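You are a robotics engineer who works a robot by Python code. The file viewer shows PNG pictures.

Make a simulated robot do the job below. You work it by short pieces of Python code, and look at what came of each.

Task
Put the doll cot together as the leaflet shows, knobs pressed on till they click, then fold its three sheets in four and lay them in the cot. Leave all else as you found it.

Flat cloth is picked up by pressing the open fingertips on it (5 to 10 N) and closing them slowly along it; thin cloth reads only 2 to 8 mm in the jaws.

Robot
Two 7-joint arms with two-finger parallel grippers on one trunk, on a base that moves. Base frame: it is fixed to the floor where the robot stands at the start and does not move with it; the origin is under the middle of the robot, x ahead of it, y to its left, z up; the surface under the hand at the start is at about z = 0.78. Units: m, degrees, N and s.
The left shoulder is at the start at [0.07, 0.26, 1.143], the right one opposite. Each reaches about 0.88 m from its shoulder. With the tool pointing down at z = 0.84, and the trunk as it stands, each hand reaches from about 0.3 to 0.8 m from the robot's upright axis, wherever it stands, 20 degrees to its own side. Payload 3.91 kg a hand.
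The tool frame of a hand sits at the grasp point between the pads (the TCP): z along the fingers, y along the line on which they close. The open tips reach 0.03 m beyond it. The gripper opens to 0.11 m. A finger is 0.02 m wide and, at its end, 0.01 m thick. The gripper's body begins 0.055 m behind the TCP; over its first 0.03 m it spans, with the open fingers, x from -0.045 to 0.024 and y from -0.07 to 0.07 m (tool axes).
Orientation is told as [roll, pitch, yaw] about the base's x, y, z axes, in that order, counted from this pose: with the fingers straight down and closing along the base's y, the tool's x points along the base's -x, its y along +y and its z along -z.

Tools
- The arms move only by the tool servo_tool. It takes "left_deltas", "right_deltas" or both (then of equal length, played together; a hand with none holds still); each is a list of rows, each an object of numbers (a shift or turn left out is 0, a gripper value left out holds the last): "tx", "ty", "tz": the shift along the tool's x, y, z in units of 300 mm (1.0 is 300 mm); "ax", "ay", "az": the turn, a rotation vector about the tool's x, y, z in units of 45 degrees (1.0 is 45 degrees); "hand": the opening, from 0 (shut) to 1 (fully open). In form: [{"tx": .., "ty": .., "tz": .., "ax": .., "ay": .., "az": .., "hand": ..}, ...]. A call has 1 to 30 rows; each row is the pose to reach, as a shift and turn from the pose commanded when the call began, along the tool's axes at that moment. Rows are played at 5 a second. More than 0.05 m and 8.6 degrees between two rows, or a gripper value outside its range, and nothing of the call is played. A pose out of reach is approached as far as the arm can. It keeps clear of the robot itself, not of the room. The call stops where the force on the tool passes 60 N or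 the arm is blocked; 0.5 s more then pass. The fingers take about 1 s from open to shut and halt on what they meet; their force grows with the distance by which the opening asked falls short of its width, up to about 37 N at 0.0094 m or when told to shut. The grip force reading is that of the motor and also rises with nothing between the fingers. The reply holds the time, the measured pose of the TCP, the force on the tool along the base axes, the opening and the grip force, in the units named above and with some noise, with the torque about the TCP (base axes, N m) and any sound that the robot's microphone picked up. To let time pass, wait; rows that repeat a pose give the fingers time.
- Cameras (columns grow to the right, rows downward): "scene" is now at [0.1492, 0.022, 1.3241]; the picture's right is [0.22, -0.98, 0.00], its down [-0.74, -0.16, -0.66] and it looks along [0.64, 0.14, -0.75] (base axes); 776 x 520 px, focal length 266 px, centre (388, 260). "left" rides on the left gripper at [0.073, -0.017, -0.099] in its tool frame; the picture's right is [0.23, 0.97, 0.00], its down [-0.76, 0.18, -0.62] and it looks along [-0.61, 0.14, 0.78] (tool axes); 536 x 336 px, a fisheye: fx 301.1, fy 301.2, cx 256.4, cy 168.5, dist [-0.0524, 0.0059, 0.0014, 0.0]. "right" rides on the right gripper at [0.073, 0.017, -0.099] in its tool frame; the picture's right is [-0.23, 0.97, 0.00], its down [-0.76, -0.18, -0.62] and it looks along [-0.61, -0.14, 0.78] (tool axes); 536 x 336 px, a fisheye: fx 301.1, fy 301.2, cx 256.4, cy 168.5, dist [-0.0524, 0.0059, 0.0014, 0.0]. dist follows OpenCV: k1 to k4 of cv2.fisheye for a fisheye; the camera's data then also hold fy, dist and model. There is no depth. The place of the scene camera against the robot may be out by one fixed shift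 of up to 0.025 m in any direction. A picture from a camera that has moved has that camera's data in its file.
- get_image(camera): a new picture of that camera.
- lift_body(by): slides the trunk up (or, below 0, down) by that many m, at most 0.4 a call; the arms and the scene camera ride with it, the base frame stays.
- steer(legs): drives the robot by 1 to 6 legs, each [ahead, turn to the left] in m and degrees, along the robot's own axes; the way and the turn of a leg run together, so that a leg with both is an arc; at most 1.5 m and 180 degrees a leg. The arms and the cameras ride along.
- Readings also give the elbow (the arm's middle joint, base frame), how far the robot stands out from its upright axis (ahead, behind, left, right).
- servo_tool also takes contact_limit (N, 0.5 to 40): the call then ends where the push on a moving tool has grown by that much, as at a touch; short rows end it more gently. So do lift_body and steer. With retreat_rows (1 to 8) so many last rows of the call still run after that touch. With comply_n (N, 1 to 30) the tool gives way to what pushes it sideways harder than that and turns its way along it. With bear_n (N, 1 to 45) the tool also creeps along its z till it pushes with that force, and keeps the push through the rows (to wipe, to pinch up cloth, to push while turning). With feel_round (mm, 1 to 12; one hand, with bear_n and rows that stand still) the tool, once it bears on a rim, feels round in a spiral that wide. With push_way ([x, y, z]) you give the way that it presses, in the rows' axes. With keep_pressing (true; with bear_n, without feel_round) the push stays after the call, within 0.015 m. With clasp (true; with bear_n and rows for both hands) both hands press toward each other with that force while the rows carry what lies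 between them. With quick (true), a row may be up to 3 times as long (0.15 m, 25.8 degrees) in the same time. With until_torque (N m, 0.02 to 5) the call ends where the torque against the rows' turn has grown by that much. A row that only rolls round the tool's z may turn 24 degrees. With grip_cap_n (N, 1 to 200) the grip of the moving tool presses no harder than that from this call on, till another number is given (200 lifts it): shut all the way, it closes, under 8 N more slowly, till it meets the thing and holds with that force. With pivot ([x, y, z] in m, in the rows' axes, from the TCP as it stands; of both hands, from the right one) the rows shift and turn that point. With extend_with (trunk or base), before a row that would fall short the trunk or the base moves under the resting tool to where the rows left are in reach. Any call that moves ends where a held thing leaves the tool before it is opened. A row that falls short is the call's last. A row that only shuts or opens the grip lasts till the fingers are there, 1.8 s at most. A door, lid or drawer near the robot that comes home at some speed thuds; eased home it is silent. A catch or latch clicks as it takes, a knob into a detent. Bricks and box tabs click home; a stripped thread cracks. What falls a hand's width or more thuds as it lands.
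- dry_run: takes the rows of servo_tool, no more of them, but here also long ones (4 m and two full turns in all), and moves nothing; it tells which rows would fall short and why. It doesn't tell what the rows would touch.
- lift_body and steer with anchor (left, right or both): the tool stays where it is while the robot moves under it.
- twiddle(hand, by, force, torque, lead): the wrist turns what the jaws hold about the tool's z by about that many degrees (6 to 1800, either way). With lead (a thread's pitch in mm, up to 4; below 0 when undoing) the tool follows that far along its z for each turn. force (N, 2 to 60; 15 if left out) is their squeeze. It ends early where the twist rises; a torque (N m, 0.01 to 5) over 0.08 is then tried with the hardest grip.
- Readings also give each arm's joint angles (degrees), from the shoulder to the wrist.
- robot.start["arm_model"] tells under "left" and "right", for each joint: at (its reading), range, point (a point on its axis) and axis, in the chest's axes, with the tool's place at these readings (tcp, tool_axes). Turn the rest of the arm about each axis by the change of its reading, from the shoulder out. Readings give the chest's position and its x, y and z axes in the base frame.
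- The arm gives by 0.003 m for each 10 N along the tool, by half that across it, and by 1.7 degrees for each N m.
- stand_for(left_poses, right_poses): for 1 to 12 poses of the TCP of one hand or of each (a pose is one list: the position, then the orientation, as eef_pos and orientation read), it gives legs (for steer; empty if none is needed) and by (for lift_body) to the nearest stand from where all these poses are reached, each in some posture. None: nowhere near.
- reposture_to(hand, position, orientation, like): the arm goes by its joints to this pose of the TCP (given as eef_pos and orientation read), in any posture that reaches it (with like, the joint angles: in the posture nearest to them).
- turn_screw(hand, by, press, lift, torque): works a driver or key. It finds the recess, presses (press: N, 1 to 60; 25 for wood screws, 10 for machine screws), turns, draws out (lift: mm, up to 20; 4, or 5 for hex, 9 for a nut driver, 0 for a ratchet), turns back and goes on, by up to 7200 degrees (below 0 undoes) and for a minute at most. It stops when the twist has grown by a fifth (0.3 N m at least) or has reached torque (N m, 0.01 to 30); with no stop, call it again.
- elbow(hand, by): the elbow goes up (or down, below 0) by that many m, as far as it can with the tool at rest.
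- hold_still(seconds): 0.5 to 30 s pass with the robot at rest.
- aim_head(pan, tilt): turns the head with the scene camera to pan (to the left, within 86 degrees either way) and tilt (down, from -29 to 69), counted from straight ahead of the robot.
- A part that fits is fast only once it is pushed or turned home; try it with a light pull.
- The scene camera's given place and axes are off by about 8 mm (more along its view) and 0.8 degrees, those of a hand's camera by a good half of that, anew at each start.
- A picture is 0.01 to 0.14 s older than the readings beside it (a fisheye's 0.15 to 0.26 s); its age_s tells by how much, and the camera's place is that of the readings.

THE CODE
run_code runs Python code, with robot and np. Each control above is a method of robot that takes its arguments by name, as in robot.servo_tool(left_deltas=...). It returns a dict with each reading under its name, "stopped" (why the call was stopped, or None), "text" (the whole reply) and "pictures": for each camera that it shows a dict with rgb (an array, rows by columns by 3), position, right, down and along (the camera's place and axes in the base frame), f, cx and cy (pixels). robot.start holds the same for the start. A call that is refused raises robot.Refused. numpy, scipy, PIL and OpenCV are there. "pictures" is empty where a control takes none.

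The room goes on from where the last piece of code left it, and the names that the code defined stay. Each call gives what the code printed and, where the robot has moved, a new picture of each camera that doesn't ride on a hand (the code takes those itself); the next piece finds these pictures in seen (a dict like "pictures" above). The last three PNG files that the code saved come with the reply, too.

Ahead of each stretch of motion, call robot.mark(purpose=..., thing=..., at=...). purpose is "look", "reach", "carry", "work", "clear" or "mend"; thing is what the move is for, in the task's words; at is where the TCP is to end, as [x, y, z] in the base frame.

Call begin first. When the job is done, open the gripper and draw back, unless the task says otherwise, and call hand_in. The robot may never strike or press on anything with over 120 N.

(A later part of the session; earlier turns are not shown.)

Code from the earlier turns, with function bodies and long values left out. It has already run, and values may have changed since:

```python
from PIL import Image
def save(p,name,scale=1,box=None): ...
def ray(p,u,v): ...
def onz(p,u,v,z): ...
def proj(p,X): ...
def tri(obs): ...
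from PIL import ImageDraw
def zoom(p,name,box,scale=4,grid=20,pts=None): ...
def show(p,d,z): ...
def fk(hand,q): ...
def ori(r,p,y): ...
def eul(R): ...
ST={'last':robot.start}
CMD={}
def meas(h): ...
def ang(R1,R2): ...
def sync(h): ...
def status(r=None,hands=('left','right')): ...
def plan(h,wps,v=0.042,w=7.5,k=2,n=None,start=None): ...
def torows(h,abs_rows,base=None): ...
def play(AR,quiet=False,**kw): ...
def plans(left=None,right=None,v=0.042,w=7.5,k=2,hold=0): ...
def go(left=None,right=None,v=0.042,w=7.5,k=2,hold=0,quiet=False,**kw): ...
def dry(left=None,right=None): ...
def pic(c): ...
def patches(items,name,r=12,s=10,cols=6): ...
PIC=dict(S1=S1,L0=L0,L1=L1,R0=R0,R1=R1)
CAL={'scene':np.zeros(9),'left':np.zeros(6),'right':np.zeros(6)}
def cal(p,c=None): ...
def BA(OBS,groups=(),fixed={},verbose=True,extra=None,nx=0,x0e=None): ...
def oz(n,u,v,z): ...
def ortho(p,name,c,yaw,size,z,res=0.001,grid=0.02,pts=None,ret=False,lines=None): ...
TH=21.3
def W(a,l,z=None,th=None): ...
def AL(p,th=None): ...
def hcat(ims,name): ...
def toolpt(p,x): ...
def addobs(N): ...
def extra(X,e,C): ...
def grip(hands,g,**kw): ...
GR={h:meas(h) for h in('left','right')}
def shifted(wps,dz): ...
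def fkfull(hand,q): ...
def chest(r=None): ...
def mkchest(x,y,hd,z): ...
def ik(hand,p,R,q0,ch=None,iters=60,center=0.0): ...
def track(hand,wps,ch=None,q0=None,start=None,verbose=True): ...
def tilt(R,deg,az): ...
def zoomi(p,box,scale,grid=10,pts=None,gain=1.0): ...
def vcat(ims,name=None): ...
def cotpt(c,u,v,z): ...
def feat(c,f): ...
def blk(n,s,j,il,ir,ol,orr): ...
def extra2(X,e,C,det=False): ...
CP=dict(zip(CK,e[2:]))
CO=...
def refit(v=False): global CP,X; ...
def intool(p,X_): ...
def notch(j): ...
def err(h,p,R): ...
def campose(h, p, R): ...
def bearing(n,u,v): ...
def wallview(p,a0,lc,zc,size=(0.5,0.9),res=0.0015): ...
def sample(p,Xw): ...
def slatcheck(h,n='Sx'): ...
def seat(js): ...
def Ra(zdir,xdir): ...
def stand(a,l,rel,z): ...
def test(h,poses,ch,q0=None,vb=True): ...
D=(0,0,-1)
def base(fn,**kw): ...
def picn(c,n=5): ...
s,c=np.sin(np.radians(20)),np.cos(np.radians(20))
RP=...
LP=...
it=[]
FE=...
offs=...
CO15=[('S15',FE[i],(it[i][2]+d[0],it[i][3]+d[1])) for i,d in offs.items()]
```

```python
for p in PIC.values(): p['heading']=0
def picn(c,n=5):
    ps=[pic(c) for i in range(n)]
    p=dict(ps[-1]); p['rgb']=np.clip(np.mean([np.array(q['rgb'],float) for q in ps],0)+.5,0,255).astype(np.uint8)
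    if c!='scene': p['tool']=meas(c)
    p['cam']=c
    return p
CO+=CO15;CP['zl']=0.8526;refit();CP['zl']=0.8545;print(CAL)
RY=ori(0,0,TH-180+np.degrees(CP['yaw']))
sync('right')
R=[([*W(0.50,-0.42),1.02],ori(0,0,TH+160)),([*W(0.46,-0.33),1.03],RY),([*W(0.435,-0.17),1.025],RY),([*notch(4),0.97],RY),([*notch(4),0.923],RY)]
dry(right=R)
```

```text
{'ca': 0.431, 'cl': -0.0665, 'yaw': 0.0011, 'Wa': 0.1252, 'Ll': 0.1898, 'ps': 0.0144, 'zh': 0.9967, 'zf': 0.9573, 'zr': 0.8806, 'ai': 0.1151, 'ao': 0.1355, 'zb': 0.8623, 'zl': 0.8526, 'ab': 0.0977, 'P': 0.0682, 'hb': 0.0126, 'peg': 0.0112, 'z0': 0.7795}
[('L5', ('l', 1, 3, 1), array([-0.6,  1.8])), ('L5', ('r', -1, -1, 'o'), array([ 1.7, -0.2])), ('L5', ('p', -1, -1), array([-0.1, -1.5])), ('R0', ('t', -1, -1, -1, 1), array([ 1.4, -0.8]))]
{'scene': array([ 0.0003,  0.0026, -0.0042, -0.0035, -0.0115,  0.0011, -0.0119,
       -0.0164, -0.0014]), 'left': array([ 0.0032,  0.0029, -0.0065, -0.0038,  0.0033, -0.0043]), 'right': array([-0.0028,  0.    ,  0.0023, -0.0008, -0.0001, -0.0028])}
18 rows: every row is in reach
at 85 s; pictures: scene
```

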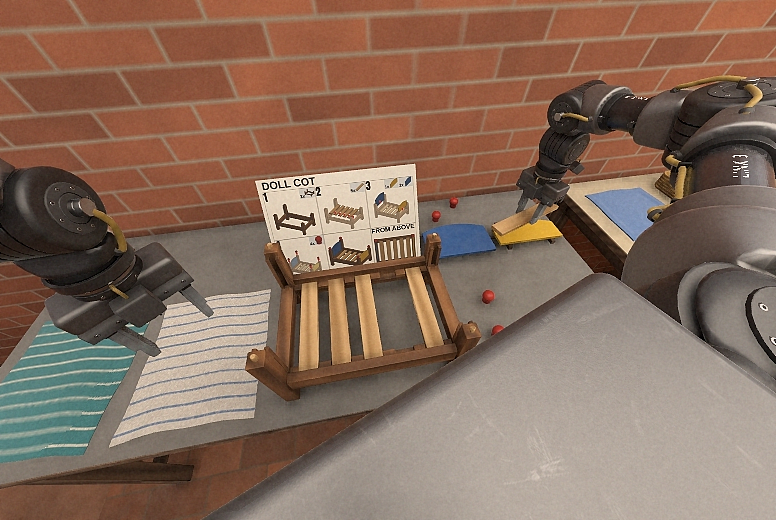

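```python
go(right=R,v=0.04);err('right',[*notch(4),0.923],RY)
slatcheck('right')
```

```text
t 88.9 stopped: None base [0.0099, -0.0543, 40.7] chest z 1.2517
  right [0.4505, 0.0315, 0.9232] [0.1, -0.2, -158.7] F [0.3, -0.2, -0.8] T [0.03, 0.03, 0.0] w 0.039 gf 25.3 q [102.5, 28.9, -125.5, 130.4, -60.2, -9.5, 24.9] el [0.597, -0.106, 1.309]
  >> right joints allow a turn about the tool's z of: [140.0, -190.0]
right err a,l,z mm [0.5 0.4 0.2] rot [-0.17  0.15 -0.06]
at 89 s; pictures: scene, b.png
```

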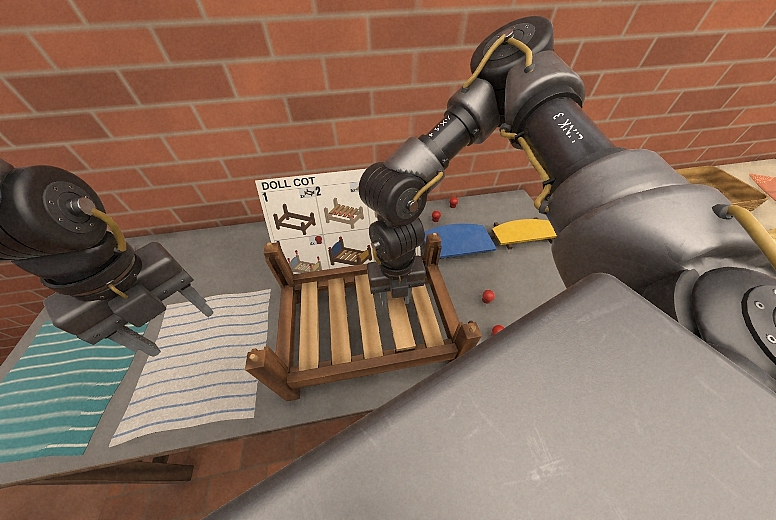

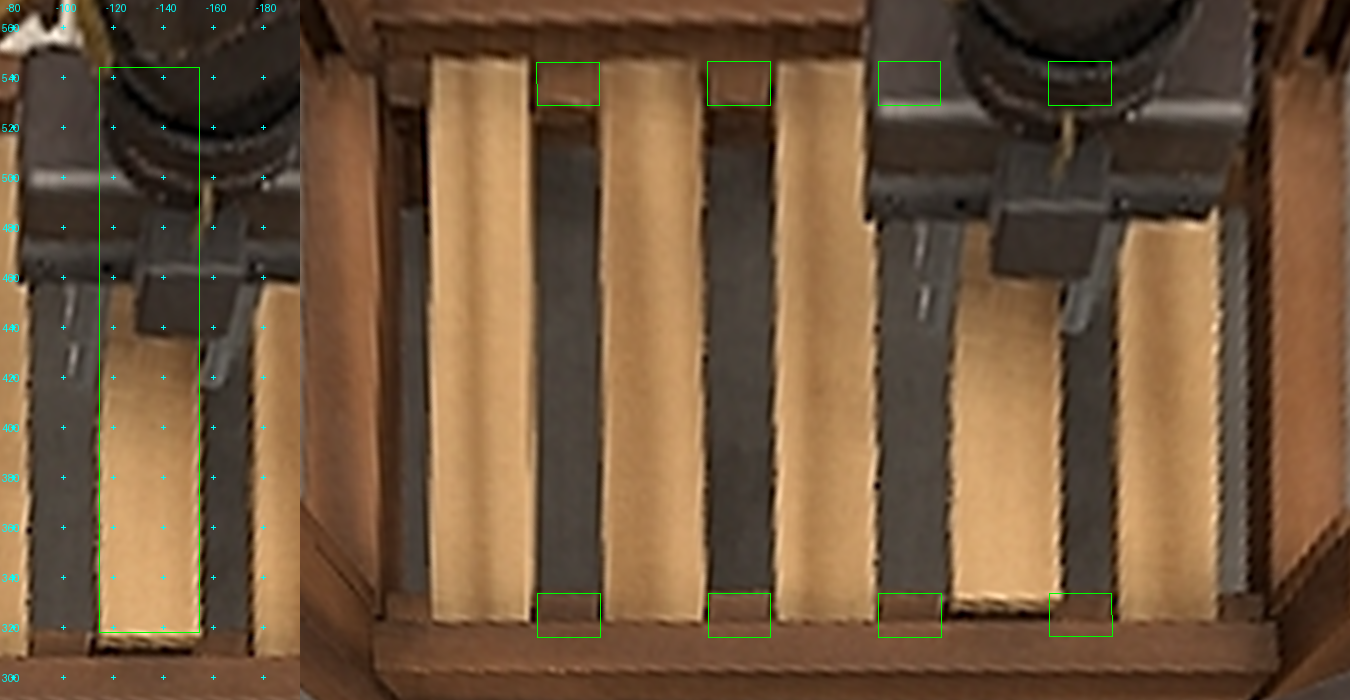

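```python
_n=notch
def notch(j): return _n(j)+W(0.0008,0)
ok=seat({'right':4});print(ok)
if ok:
    sync('right');robot.mark(purpose='clear',thing='slat',at=[*notch(4),1.03]);grip(['right'],0.44,quiet=True)
for nm,obs in [('y far left top',[('R13',366.5,83.5),('R14',453.5,137.5),('S1',516.7,212)]),('y near left top',[('R13',430,76),('R14',533,121.5),('S1',527.3,227.5)]),
 ('batten far top r',[('R13',319.5,44),('R14',380.5,62)]),('batten far top l',[('R13',321,57),('R14',383,86)]),
 ('b near right top',[('R13',444,96),('S1',522.5,232.3)]),('b far right top',[('R14',415,181),('S1',507,208.5),('R7',36.5,24)]),('b far left',[('R12',305,124.5),('S1',438.7,215),('R7',89,154)]),('b near left',[('R12',377.5,114),('R7',150.5,143.5)]),
 ('k3',[('R12',238.5,90),('S1',454.3,197),('R7',36,125)]),('k4',[('R12',174.5,44),('R13',217.5,179.5),('S1',473,183.5)])]:
    t=tri([(cal(PIC[n]),u,v) for n,u,v in obs]);print(nm,AL(t[0]),t[1])
print('batten bottom',AL(oz('R14',372.5,55,0.7795)),'y near right',AL(oz('S1',597.5,219.5,0.802)),'y far right',AL(oz('S1',583,205,0.802)))
hcat([zoomi(PIC['R14'],(310,20,536,200),5,gain=1.4)],'a.png')
hcat([zoomi(PIC['R7'],(310,80,440,215),7,gain=1.2),zoomi(PIC['R0'],(360,70,500,200),5,gain=1.2)],'b.png')
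```

```text
t 91.3 stopped: stopped in row 8 (right hand): the force on the tool changed by as much as was asked; the commanded pose now lies on the row's line, as far along as the tool got base [0.0099, -0.0543, 40.7] chest z 1.2516
  right [0.4505, 0.0312, 0.8867] [-0.1, 0.1, -158.7] F [0.5, 0.1, 0.4] T [-0.02, 0.13, 0.01] w 0.039 gf 25.8 q [97.0, 28.6, -126.5, 127.1, -59.0, -14.2, 22.0] el [0.6, -0.102, 1.275]
  >> right joints allow a turn about the tool's z of: [150.0, -190.0] | stopped in row 8 (right hand): the force on the tool changed by as much as was asked; the commanded pose now lies on the row's line, as far along as the tool got
right err a,l,z mm [-0.4  0.1  0.7] rot [ 0.13 -0.06 -0.06]
True
y far left top [ 0.7059 -0.5256  0.8012] [0.5, 0.4, 0.7]
y near left top [ 0.6359 -0.5244  0.8002] [0.8, 0.3, 0.8]
batten far top r [ 0.7425 -0.5663  0.7904] [0.4, 0.4]
batten far top l [ 0.7432 -0.5552  0.7928] [0.2, 0.2]
b near right top [ 0.6175 -0.5002  0.8017] [1.1, 1.1]
b far right top [ 0.7266 -0.5022  0.8013] [0.4, 0.8, 0.8]
b far left [ 0.7298 -0.2864  0.8   ] [1.5, 1.6, 0.5]
b near left [ 0.6182 -0.2846  0.8008] [0.0, 0.0]
k3 [ 0.8084 -0.3603  0.8014] [2.1, 1.6, 1.2]
k4 [ 0.8709 -0.4477  0.8024] [1.8, 0.5, 2.3]
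batten bottom [ 0.7425 -0.5656  0.7795] y near right [ 0.6351 -0.7436  0.802 ] y far right [ 0.7053 -0.7443  0.802 ]
at 92 s; pictures: scene, a.png, b.png
```

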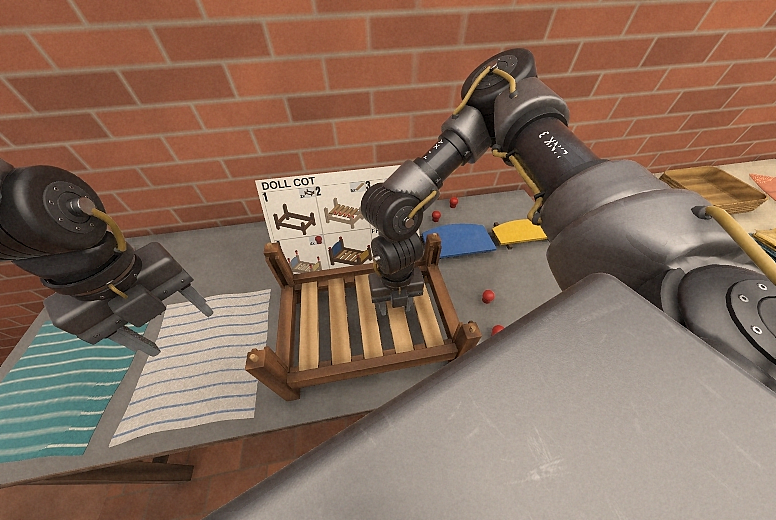

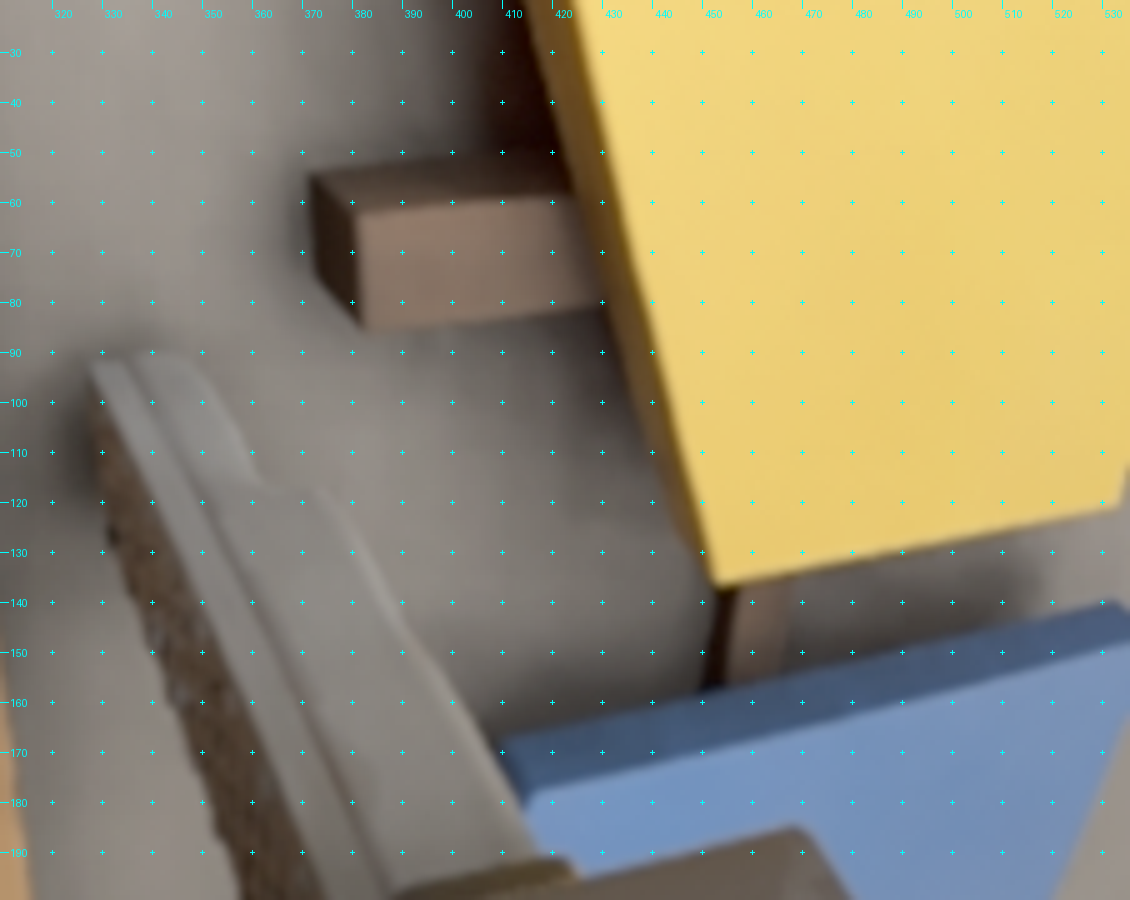

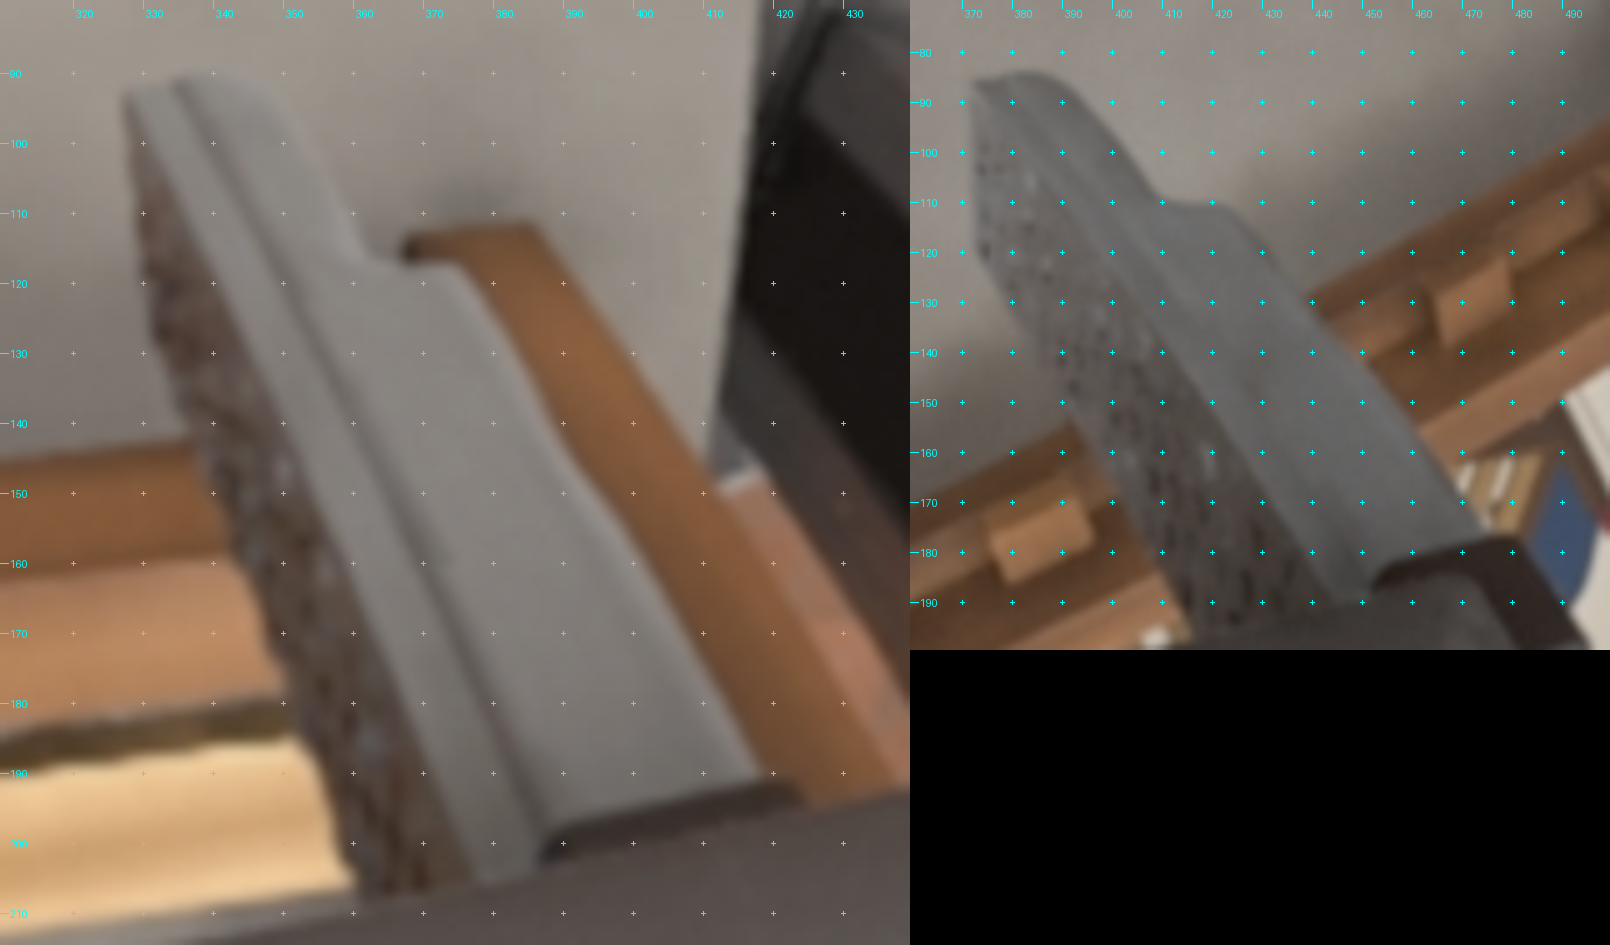

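```python
def toolview(p,pose,plane,val,rng,res=0.0004):
    # plane 'x' -> picture of (y,z); plane 'y' -> picture of (x,z)
    (u0,u1),(z0,z1)=rng;U=np.arange(u0,u1,res);Z=np.arange(z0,z1,res);UU,ZZ=np.meshgrid(U,Z);V=np.full_like(UU,val)
    T=np.stack([V,UU,ZZ] if plane=='x' else [UU,V,ZZ],2)
    im=sample(p,pose[0]+T@pose[1].T);im=Image.fromarray(np.clip(255*(im/255.)**(1/1.5),0,255).astype(np.uint8));d=ImageDraw.Draw(im)
    for u in np.arange(np.ceil(u0/.02)*.02,u1,.02):
        d.text(((u-u0)/res-6,0),f'{u*1000:.0f}',fill=(0,255,255))
        for z in np.arange(np.ceil(z0/.02)*.02,z1,.02):
            x,y=(u-u0)/res,(z-z0)/res;d.line([(x-2,y),(x+2,y)],fill=(0,255,255));d.line([(x,y-2),(x,y+2)],fill=(0,255,255))
    for z in np.arange(np.ceil(z0/.02)*.02,z1,.02): d.text((0,(z-z0)/res-5),f'{z*1000:.0f}',fill=(0,255,255))
    return im
a=toolview(PIC['R7'],PIC['R7']['tool'],'x',0.0107,((0.02,0.07),(-0.06,0.04)),0.00012)
b=toolview(PIC['S7'],PIC['L7']['tool'],'y',-0.07,((-0.09,0.12),(-0.2,0.04)),0.0004)
c=toolview(PIC['S5'],PIC['L5']['tool'],'x',-0.03,((-0.1,0.1),(-0.25,0.04)),0.0004)
hcat([a,b,c],'a.png')
zoom(PIC['S7'],'b.png',(0,20,220,280),4,grid=0)
```

```text
at 92 s; pictures: a.png, b.png
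```

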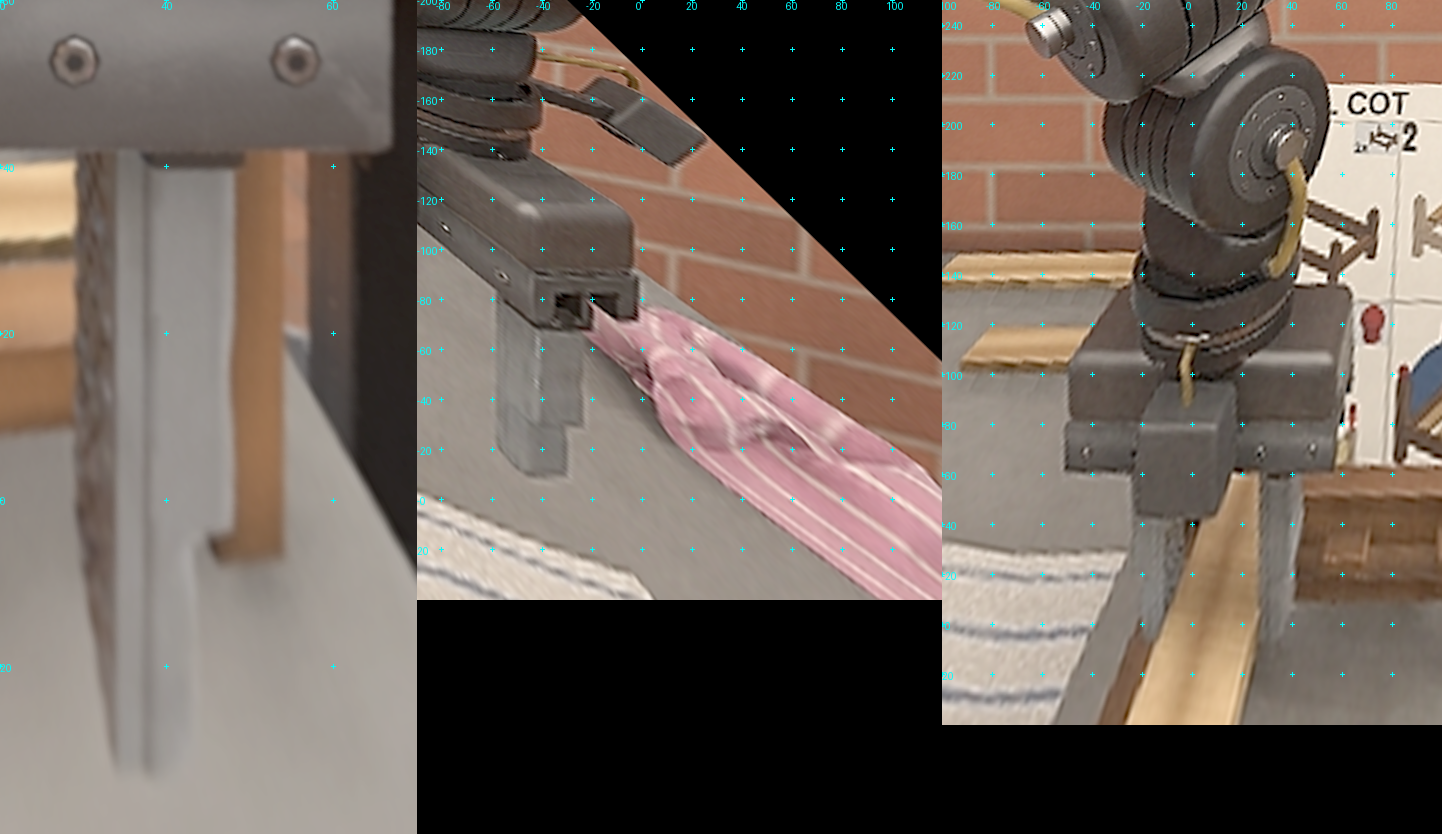

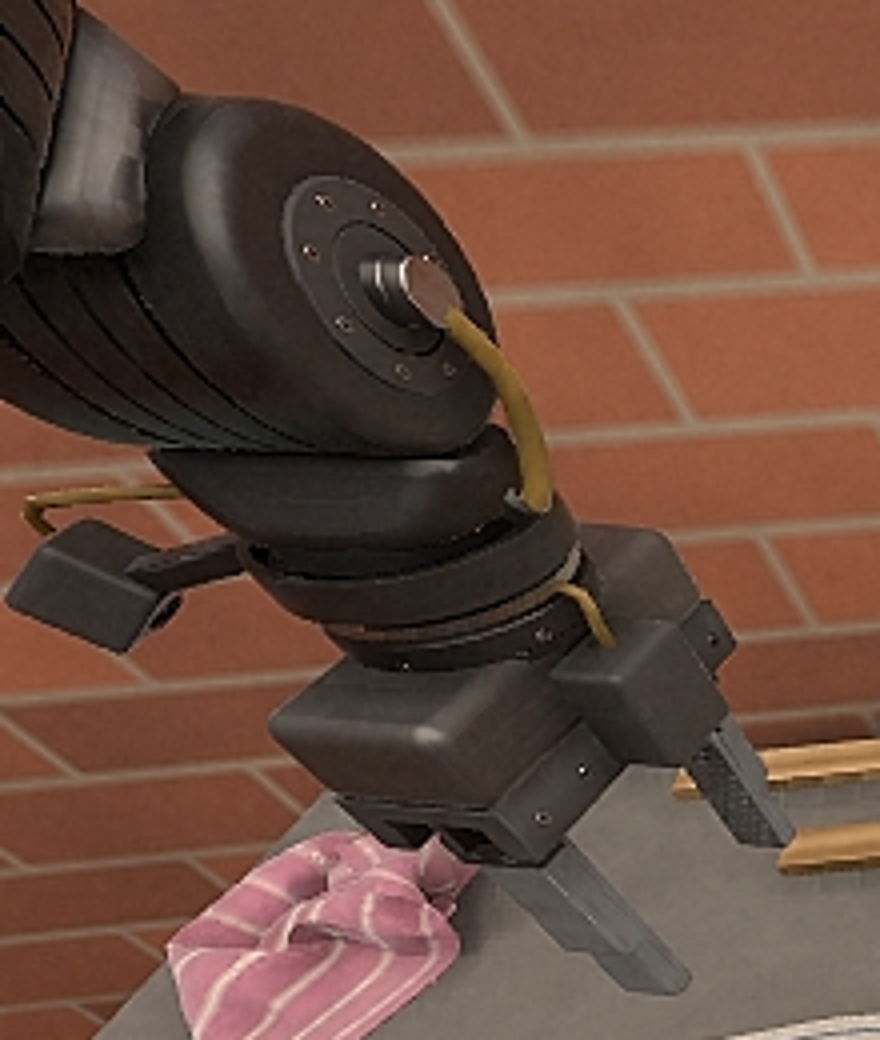

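```python
OB={}
def setbox(n,a0,a1,l0,l1,z0,z1): OB[n]=(np.array([a0,l0,z0]),np.array([a1,l1,z1]))
setbox('table',0.24,0.915,-0.765,0.81,0.74,0.7795);setbox('wall',0.927,1.2,-2,2,0,3)
for n,a_,l_,z_ in[('NL',.306,.123,1.009),('FL',.556,.123,1.009),('NR',.306,-.256,.97),('FR',.556,-.256,.97)]: setbox(n,a_-.015,a_+.015,l_-.015,l_+.015,.78,z_)
setbox('cot',.295,.567,-.271,.138,.78,.881)
for i in range(6): setbox('leaf%d'%i,.61+i*.0243,.80,-.254,.168,.78,.78+(i+1)*.044)
KN={'k1':(0.3526,-0.3859),'k2':(0.4566,-0.4043),'k3':(0.8084,-0.3603),'k4':(0.8709,-0.4477)}
for k,(a_,l_) in KN.items(): setbox(k,a_-.012,a_+.012,l_-.012,l_+.012,.78,.816)
def spheres(h,q,ch,g=0.5,fingers=True):
    p,R,pts,axs=fkfull(h,q);S=[]
    for t in np.linspace(0.3,1,5): S.append(('upper',pts[1]+(pts[3]-pts[1])*t,0.06))
    for t in np.linspace(0,1,6): S.append(('fore',pts[3]+(pts[4]-pts[3])*t,0.042))
    S+=[('j5',pts[4],0.055),('j6',pts[5],0.05),('ring',p-R[:,2]*0.13,0.037)]
    for y in(-.04,0,.04):
        for z in(-.07,-.088): S.append(('house',p+R@[0,y,z],0.021))
    S+=[('block',p+R@[-.03,0,-.075],0.02),('cam',p+R@[0.082,0.02 if h=='right' else -0.02,-.112],0.027)]
    if fingers:
        for sy in(-1,1):
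            for z in(-.04,-.02,0,.02): S.append(('finger',p+R@[0,sy*(g*.055+.006),z],0.009))
    return [(n,ch[0]+ch[1]@c,r) for n,c,r in S]
def clear(h,q,ch,g=0.5,skip=(),fingers=True):
    best=(9,'','')
    for n,c,r in spheres(h,q,ch,g,fingers):
        c=AL(c)
        for k,(lo,hi) in OB.items():
            if k in skip or (n,k) in skip: continue
            d=np.linalg.norm(np.maximum(np.maximum(lo-c,c-hi),0))-r
            if d<best[0]: best=(round(float(d),3),n,k)
    return best
def check(h,wps,ch=None,q0=None,start=None,skip=(('finger','table'),),every=False):
    ch=ch or chest();q=q0 if q0 is not None else ST['last'][h+'_joint angles'];out=[]
    for i,(p,R,g) in enumerate(plan(h,wps,start=start)):
        q,e,a,el=ik(h,p,R,q,ch,iters=18,center=0.04);out.append((clear(h,q,ch,g,skip),i,round(e+a*.004,3),q.round()))
        if every: print(out[-1],AL(p).round(3))
    print(h,'min clearance',min(out,key=lambda o:o[0][0])[:2],'worst ik',max(o[2] for o in out),'end',out[-1][0],out[-1][3])
    return q
th=np.radians(11.5);RS=Ra((np.cos(th),0,-np.sin(th)),(0,-1,0));wS=0.08
def scoop_tcp(a_tip,l,gap): # inner corner of the lower tip at a_tip; its outer corner gap over the table
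    off=RS@np.array([0,wS/2,0.03]);zo=(RS@np.array([0,wS/2+0.01,0.03]))[2]
    p=W(a_tip,l,0)-off;p[2]=0.780+gap-zo;return p
sync('right')
R=[([*notch(4),0.94],None,0.45),([*W(0.435,-0.17),1.025],RY,0.6),([*W(0.48,-0.34),1.035],Ra((0.15,0,-1),(1,-0.5,0))),([*W(0.58,-0.41),0.97],Ra((1,0,-0.9),(0.1,-1,0)),wS/.11),(scoop_tcp(0.605,-0.385,0.06),RS),(scoop_tcp(0.607,-0.378,0.014),RS)]
check('right',R+[(scoop_tcp(0.607,-0.378,0.0),),(scoop_tcp(0.632,-0.378,0.0),)]);dry(right=R)
```

```text
right min clearance ((-0.009, 'finger', 'cot'), 0) worst ik 0.0 end (-0.006, 'j5', 'k1') [ 22.  60. -91.  97.  74. -35. -33.]
25 rows: every row is in reach
at 92 s; pictures: scene
```

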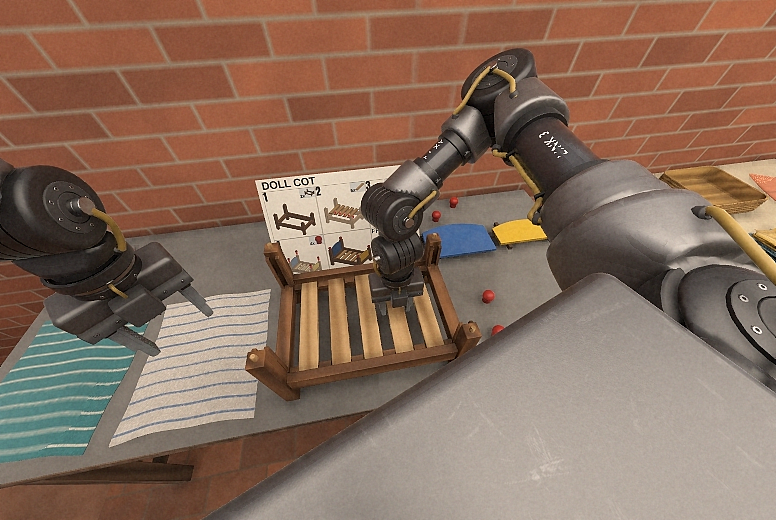

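```python
def selfmotion(h,p,R,q0,ch=None,g=0.7):
    ch=ch or chest();res=[]
    q,e,a,el=ik(h,p,R,q0,ch,iters=60)
    for sgn in(1,-1):
        qq=q.copy();prev=None
        for i in range(9):
            pp,RR_,pts,axs=fkfull(h,qq);J=np.vstack([np.cross(axs,pp-pts).T,axs.T]);n=np.linalg.svd(J)[2][-1]
            n=n*(np.sign(n@prev) if prev is not None else sgn);prev=n
            if i or sgn==1: res.append((sgn*i,qq.round(),clear(h,qq,ch,g,skip=(('finger','table'),)),AL(ch[0]+ch[1]@pts[3]).round(2),AL(ch[0]+ch[1]@pts[4]).round(3)))
            qq,e,a,el=ik(h,p,R,qq+n*22,ch,iters=30)
            if e>0.001: break
    for r in sorted(res,key=lambda r:r[0]): print(*r)
for l_ in(-0.378,-0.44):
    print(l_);selfmotion('right',scoop_tcp(0.607,l_,0.0),RS,[22,60,-91,97,74,-35,-33])
```

```text
-0.378
-8 [-17.   7.  26. 106.  -7. -14. -76.] (0.002, 'j5', 'k1') [ 0.09 -0.36  0.89] [ 0.322 -0.383  0.87 ]
-7 [-20.  17.  14. 106.   7. -14. -69.] (0.003, 'j5', 'k1') [ 0.09 -0.42  0.9 ] [ 0.322 -0.385  0.871]
-6 [-22.  27.   1. 105.  20. -15. -63.] (0.002, 'j5', 'k1') [ 0.11 -0.47  0.93] [ 0.322 -0.387  0.87 ]
-5 [-21.  37. -12. 105.  33. -17. -57.] (0.001, 'j5', 'k1') [ 0.14 -0.51  0.95] [ 0.323 -0.391  0.869]
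-4 [-17.  45. -26. 104.  45. -20. -51.] (-0.001, 'j5', 'k1') [ 0.18 -0.54  0.98] [ 0.324 -0.395  0.867]
-3 [-11.  52. -41. 103.  56. -24. -47.] (-0.004, 'j5', 'k1') [ 0.22 -0.55  1.  ] [ 0.325 -0.399  0.865]
-2 [ -2.  57. -58. 102.  65. -27. -43.] (-0.005, 'j5', 'k1') [ 0.25 -0.56  1.02] [ 0.327 -0.404  0.863]
-1 [  9.  60. -75. 101.  72. -31. -40.] (-0.007, 'j5', 'k1') [ 0.29 -0.56  1.04] [ 0.329 -0.409  0.862]
0 [ 20.  60. -92. 100.  79. -34. -37.] (-0.008, 'j5', 'k1') [ 0.32 -0.55  1.05] [ 0.331 -0.413  0.86 ]
1 [  26.   60. -101.   99.   83.  -36.  -36.] (-0.008, 'j5', 'k1') [ 0.33 -0.54  1.06] [ 0.333 -0.415  0.859]
2 [  26.   60. -101.   99.   83.  -36.  -36.] (-0.008, 'j5', 'k1') [ 0.33 -0.54  1.06] [ 0.333 -0.415  0.859]
3 [  26.   60. -101.   99.   83.  -36.  -36.] (-0.008, 'j5', 'k1') [ 0.33 -0.54  1.06] [ 0.333 -0.415  0.859]
4 [  26.   60. -101.   99.   83.  -36.  -36.] (-0.008, 'j5', 'k1') [ 0.33 -0.54  1.06] [ 0.333 -0.415  0.859]
5 [  26.   60. -101.   99.   83.  -36.  -36.] (-0.008, 'j5', 'k1') [ 0.33 -0.54  1.06] [ 0.333 -0.415  0.859]
6 [  26.   60. -101.   99.   83.  -36.  -36.] (-0.008, 'j5', 'k1') [ 0.33 -0.54  1.06] [ 0.333 -0.415  0.859]
7 [  26.   60. -101.   99.   83.  -36.  -36.] (-0.008, 'j5', 'k1') [ 0.33 -0.54  1.06] [ 0.333 -0.415  0.859]
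8 [  26.   60. -101.   99.   83.  -36.  -36.] (-0.008, 'j5', 'k1') [ 0.33 -0.54  1.06] [ 0.333 -0.415  0.859]
-0.44
-8 [-21.  17.  26. 102.  -6.  -9. -66.] (0.009, 'house', 'table') [ 0.09 -0.43  0.91] [ 0.322 -0.445  0.877]
-7 [-24.  26.  14. 102.   8. -10. -59.] (0.009, 'house', 'table') [ 0.1  -0.48  0.93] [ 0.322 -0.447  0.877]
-6 [-26.  36.   2. 101.  22. -11. -52.] (0.009, 'house', 'table') [ 0.12 -0.52  0.96] [ 0.323 -0.449  0.877]
-5 [-25.  45. -11. 101.  34. -13. -45.] (0.009, 'house', 'table') [ 0.15 -0.56  0.99] [ 0.323 -0.453  0.875]
-4 [-21.  54. -26. 100.  46. -17. -40.] (0.009, 'house', 'table') [ 0.19 -0.58  1.02] [ 0.324 -0.457  0.874]
-3 [-14.  60. -42.  98.  55. -20. -35.] (0.009, 'house', 'table') [ 0.22 -0.58  1.04] [ 0.325 -0.462  0.872]
-2 [ -5.  64. -58.  97.  63. -24. -31.] (0.009, 'house', 'table') [ 0.25 -0.59  1.06] [ 0.327 -0.467  0.871]
-1 [  6.  66. -75.  96.  70. -27. -28.] (0.009, 'house', 'table') [ 0.28 -0.58  1.07] [ 0.329 -0.471  0.87 ]
0 [ 18.  66. -93.  95.  75. -31. -25.] (0.009, 'house', 'table') [ 0.31 -0.57  1.08] [ 0.331 -0.476  0.87 ]
1 [  29.   66. -110.   94.   81.  -34.  -23.] (0.009, 'house', 'table') [ 0.33 -0.56  1.09] [ 0.333 -0.48   0.869]
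2 [  32.   65. -115.   94.   83.  -36.  -22.] (0.009, 'house', 'table') [ 0.34 -0.56  1.09] [ 0.334 -0.482  0.869]
3 [  32.   65. -115.   94.   83.  -36.  -22.] (0.009, 'house', 'table') [ 0.34 -0.56  1.09] [ 0.334 -0.482  0.869]
4 [  32.   65. -115.   94.   83.  -36.  -22.] (0.009, 'house', 'table') [ 0.34 -0.56  1.09] [ 0.334 -0.482  0.869]
5 [  32.   65. -115.   94.   83.  -36.  -22.] (0.009, 'house', 'table') [ 0.34 -0.56  1.09] [ 0.334 -0.482  0.869]
6 [  32.   65. -115.   94.   83.  -36.  -22.] (0.009, 'house', 'table') [ 0.34 -0.56  1.09] [ 0.334 -0.482  0.869]
7 [  32.   65. -115.   94.   83.  -36.  -22.] (0.009, 'house', 'table') [ 0.34 -0.56  1.09] [ 0.334 -0.482  0.869]
8 [  32.   65. -115.   94.   83.  -36.  -22.] (0.009, 'house', 'table') [ 0.34 -0.56  1.09] [ 0.334 -0.482  0.869]
at 92 s; pictures: none, as the robot has not moved
```

```python
print('blue right batten',AL(oz('S1',507.5,237.3,0.7795)))
lS=-0.437
R=[([*notch(4),0.94],None,0.45),([*W(0.435,-0.17),1.025],RY,0.6),([*W(0.48,-0.34),1.035],Ra((0.15,0,-1),(1,-0.5,0))),([*W(0.58,-0.43),0.97],Ra((1,0,-0.9),(0.1,-1,0)),wS/.11),(scoop_tcp(0.605,lS,0.06),RS),(scoop_tcp(0.605,lS,0.022),RS)]
check('right',R,skip=(('finger','table'),('finger','cot')));dry(right=R)
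robot.mark(purpose='reach',thing='blue head board',at=scoop_tcp(0.63,lS,0).tolist())
go(right=R);err('right',R[-1][0],RS)
print(clear('right',ST['last']['right_joint angles'],chest(),0.73))
PIC['R16']=picn('right',3);PIC['S16']=picn('scene',3)
save(PIC['R16'],'r.png',2.5);zoom(PIC['S16'],'s.png',(400,180,620,350),5,grid=0)
```

```text
blue right batten [ 0.6261 -0.4658  0.7795]
right min clearance ((0.014, 'house', 'k2'), 24) worst ik 0.0 end (0.014, 'house', 'k2') [  28.   68. -106.  100.   81.  -34.  -27.]
25 rows: every row is in reach
t 97.5 stopped: None base [0.0099, -0.0543, 40.7] chest z 1.2511
  right [0.7021, -0.1946, 0.8575] [-78.6, 0.1, 111.4] F [-2.8, 0.9, 1.2] T [-0.09, 0.0, -0.38] w 0.0792 gf 0.0 q [32.5, 67.9, -112.7, 99.8, 83.2, -35.1, -26.6] el [0.518, -0.411, 1.102]
  >> right joints allow a turn about the tool's z of: [200.0, -140.0]
right err a,l,z mm [-0.1  0.7  0.5] rot [-0.06 -0.13  0.1 ]
(0.014, 'house', 'k2')
at 98 s; pictures: scene, r.png, s.png
```

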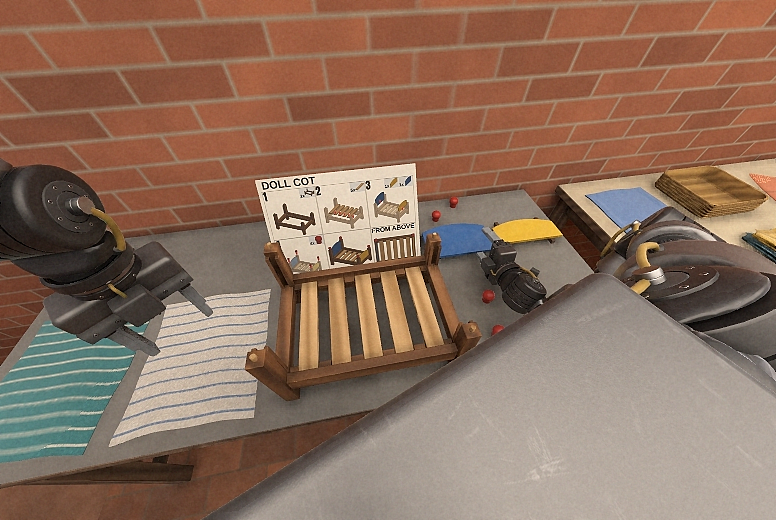

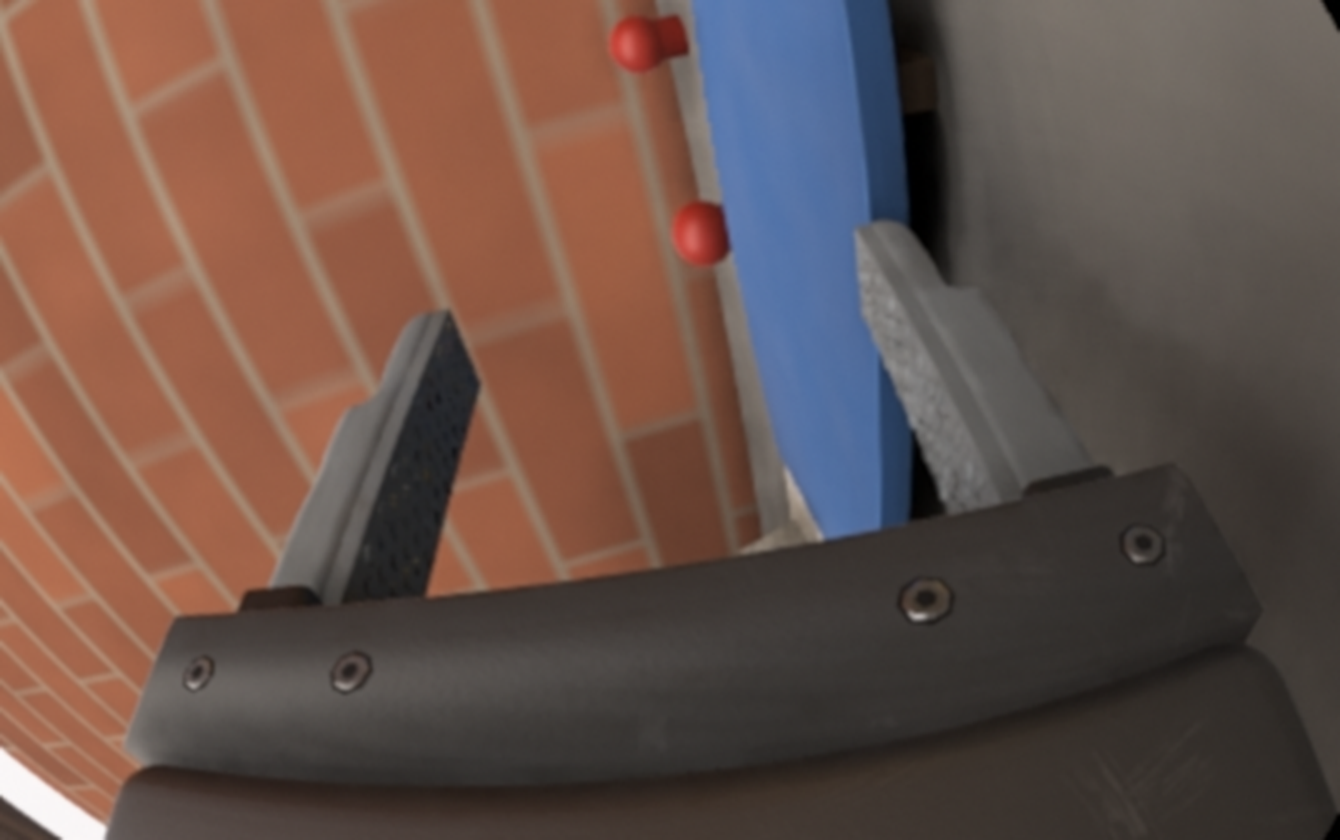

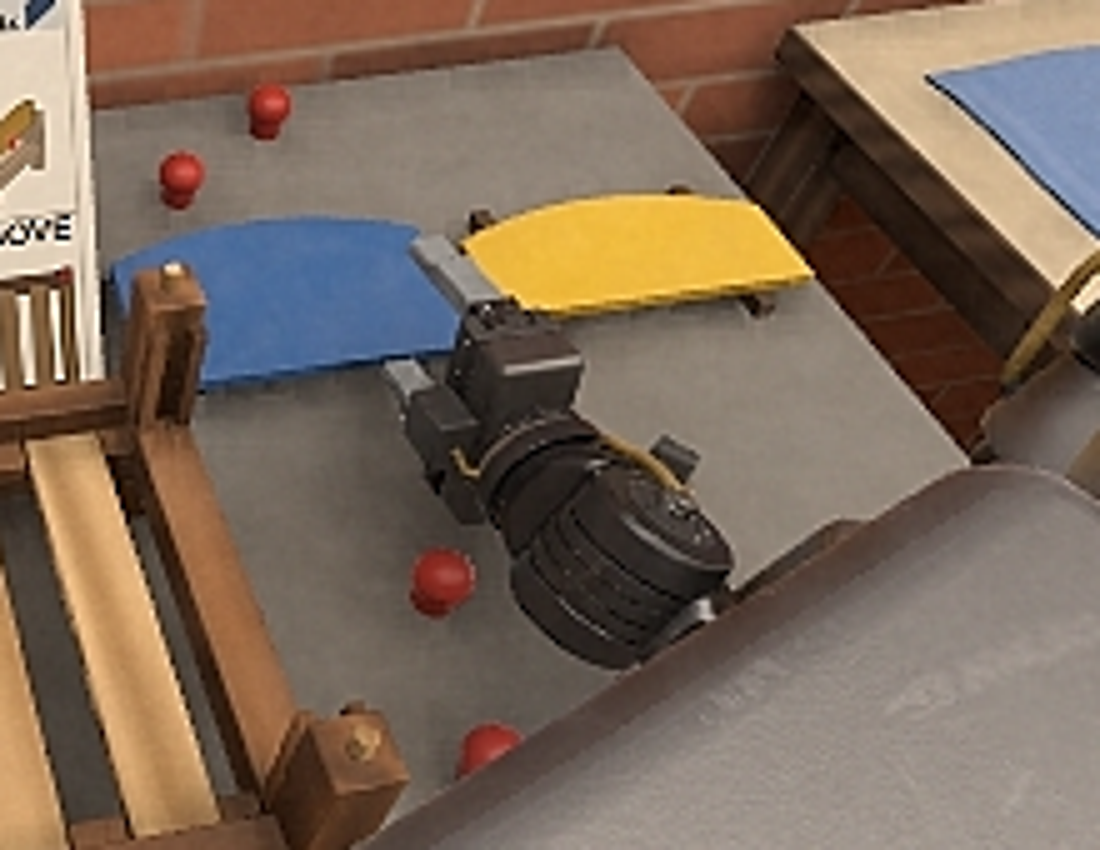

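```python
print([AL(oz('R16',u,v,0.801)).round(4) for u,v in[(340,0),(346,60),(352,205)]],[AL(oz('R16',u,v,0.792)).round(4) for u,v in[(356,0),(361.5,60),(365,200)]])
sync('right')
go(right=[(scoop_tcp(0.610,lS,0.008),RS),(scoop_tcp(0.610,lS,-0.003),RS)],v=0.004,k=0,contact_limit=3)
err('right',scoop_tcp(0.610,lS,0),RS)
PIC['R17']=picn('right',3);zoom(PIC['R17'],'r.png',(280,0,480,220),5,grid=0)
```

```text
[array([ 0.6161, -0.489 ,  0.801 ]), array([ 0.6189, -0.4568,  0.801 ]), array([ 0.622, -0.348,  0.801])] [array([ 0.6169, -0.4879,  0.792 ]), array([ 0.6187, -0.4551,  0.792 ]), array([ 0.6187, -0.3522,  0.792 ])]
t 99.7 stopped: stopped in row 7 (right hand): the force on the tool changed by as much as was asked; the commanded pose now lies on the row's line, as far along as the tool got base [0.0099, -0.0543, 40.7] chest z 1.2517
  right [0.7074, -0.1942, 0.835] [-78.6, 0.0, 111.4] F [-2.4, 0.9, 2.3] T [-0.06, 0.0, -0.34] w 0.0792 gf 0.1 q [20.8, 66.2, -96.6, 94.9, 76.3, -31.6, -24.7] el [0.499, -0.419, 1.081]
  >> right joints allow a turn about the tool's z of: [200.0, -150.0] | stopped in row 7 (right hand): the force on the tool changed by as much as was asked; the commanded pose now lies on the row's line, as far along as the tool got
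right err a,l,z mm [-0.  -0.9  0. ] rot [ 0.04 -0.09  0.1 ]
at 100 s; pictures: scene, r.png
```

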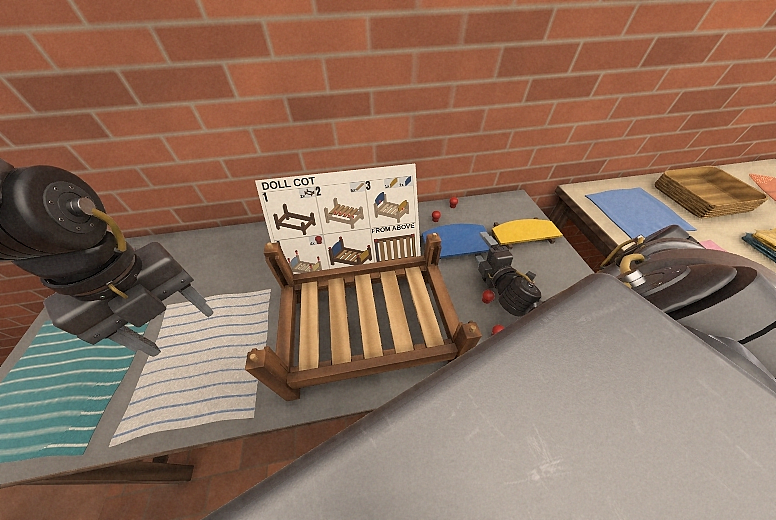

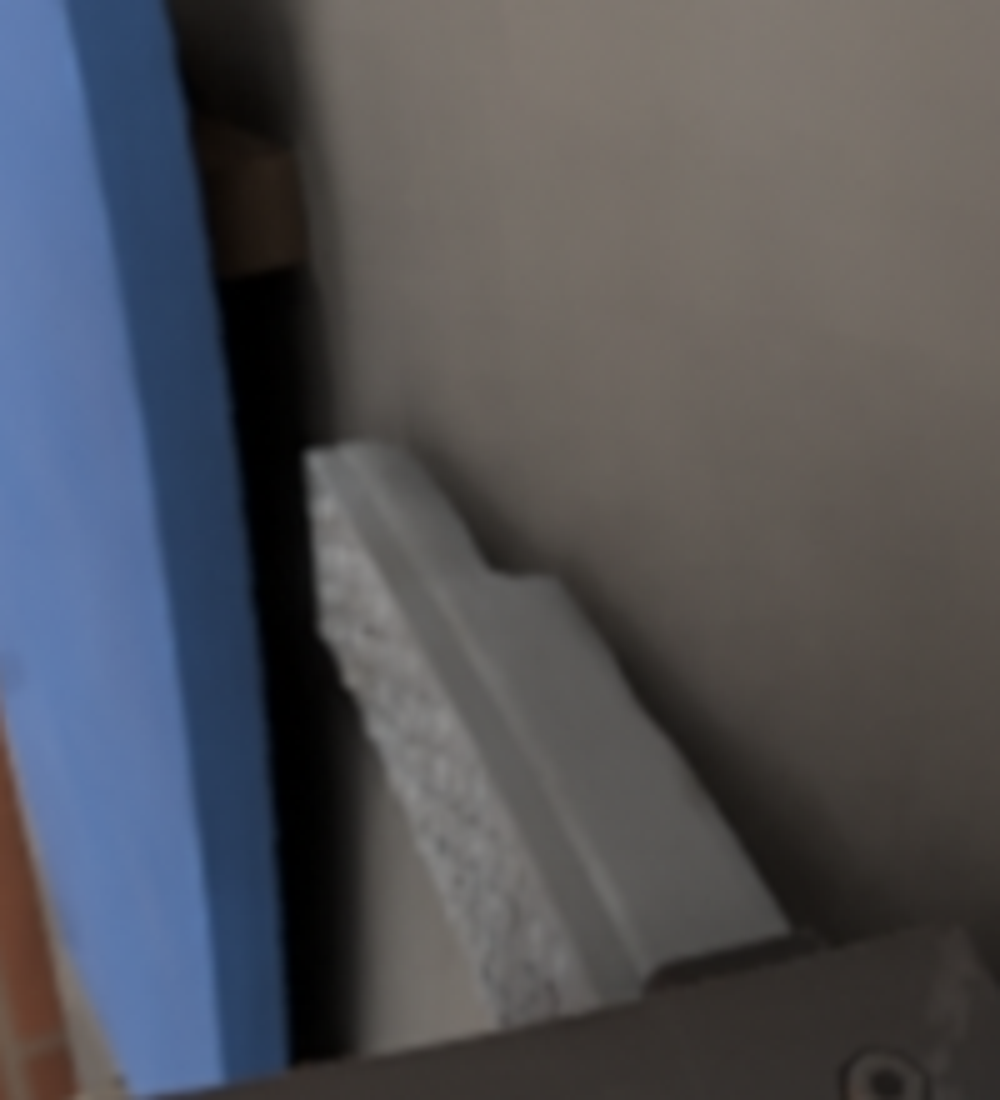

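```python
sync('right');p=CMD['right'][0]
robot.mark(purpose='work',thing='blue head board',at=(p+W(0.025,0,0)).tolist())
go(right=[(p+W(0.025,0,-0.0002),RS)],v=0.004,k=1)
err('right',scoop_tcp(0.635,lS,0),RS)
PIC['R18']=picn('right',3);PIC['S18']=picn('scene',3);zoom(PIC['R18'],'r.png',(280,0,480,220),5,grid=10)
hcat([ortho(PIC[n],None,W(0.68,-0.42),TH,(0.24,0.3),0.801,res=0.0005) for n in('S15','S18')],'b.png')
```

```text
t 101.5 stopped: None base [0.0099, -0.0543, 40.7] chest z 1.2518
  right [0.7304, -0.1849, 0.835] [-78.5, 0.0, 111.4] F [-4.2, 0.8, 2.0] T [-0.05, 0.03, -0.34] w 0.0792 gf 0.0 q [21.5, 66.0, -92.7, 92.1, 70.1, -31.4, -21.6] el [0.502, -0.415, 1.082]
  >> right joints allow a turn about the tool's z of: [200.0, -150.0]
right err a,l,z mm [-0.2 -0.6  0. ] rot [ 0.  -0.   0.1]
at 102 s; pictures: scene, r.png, b.png
```

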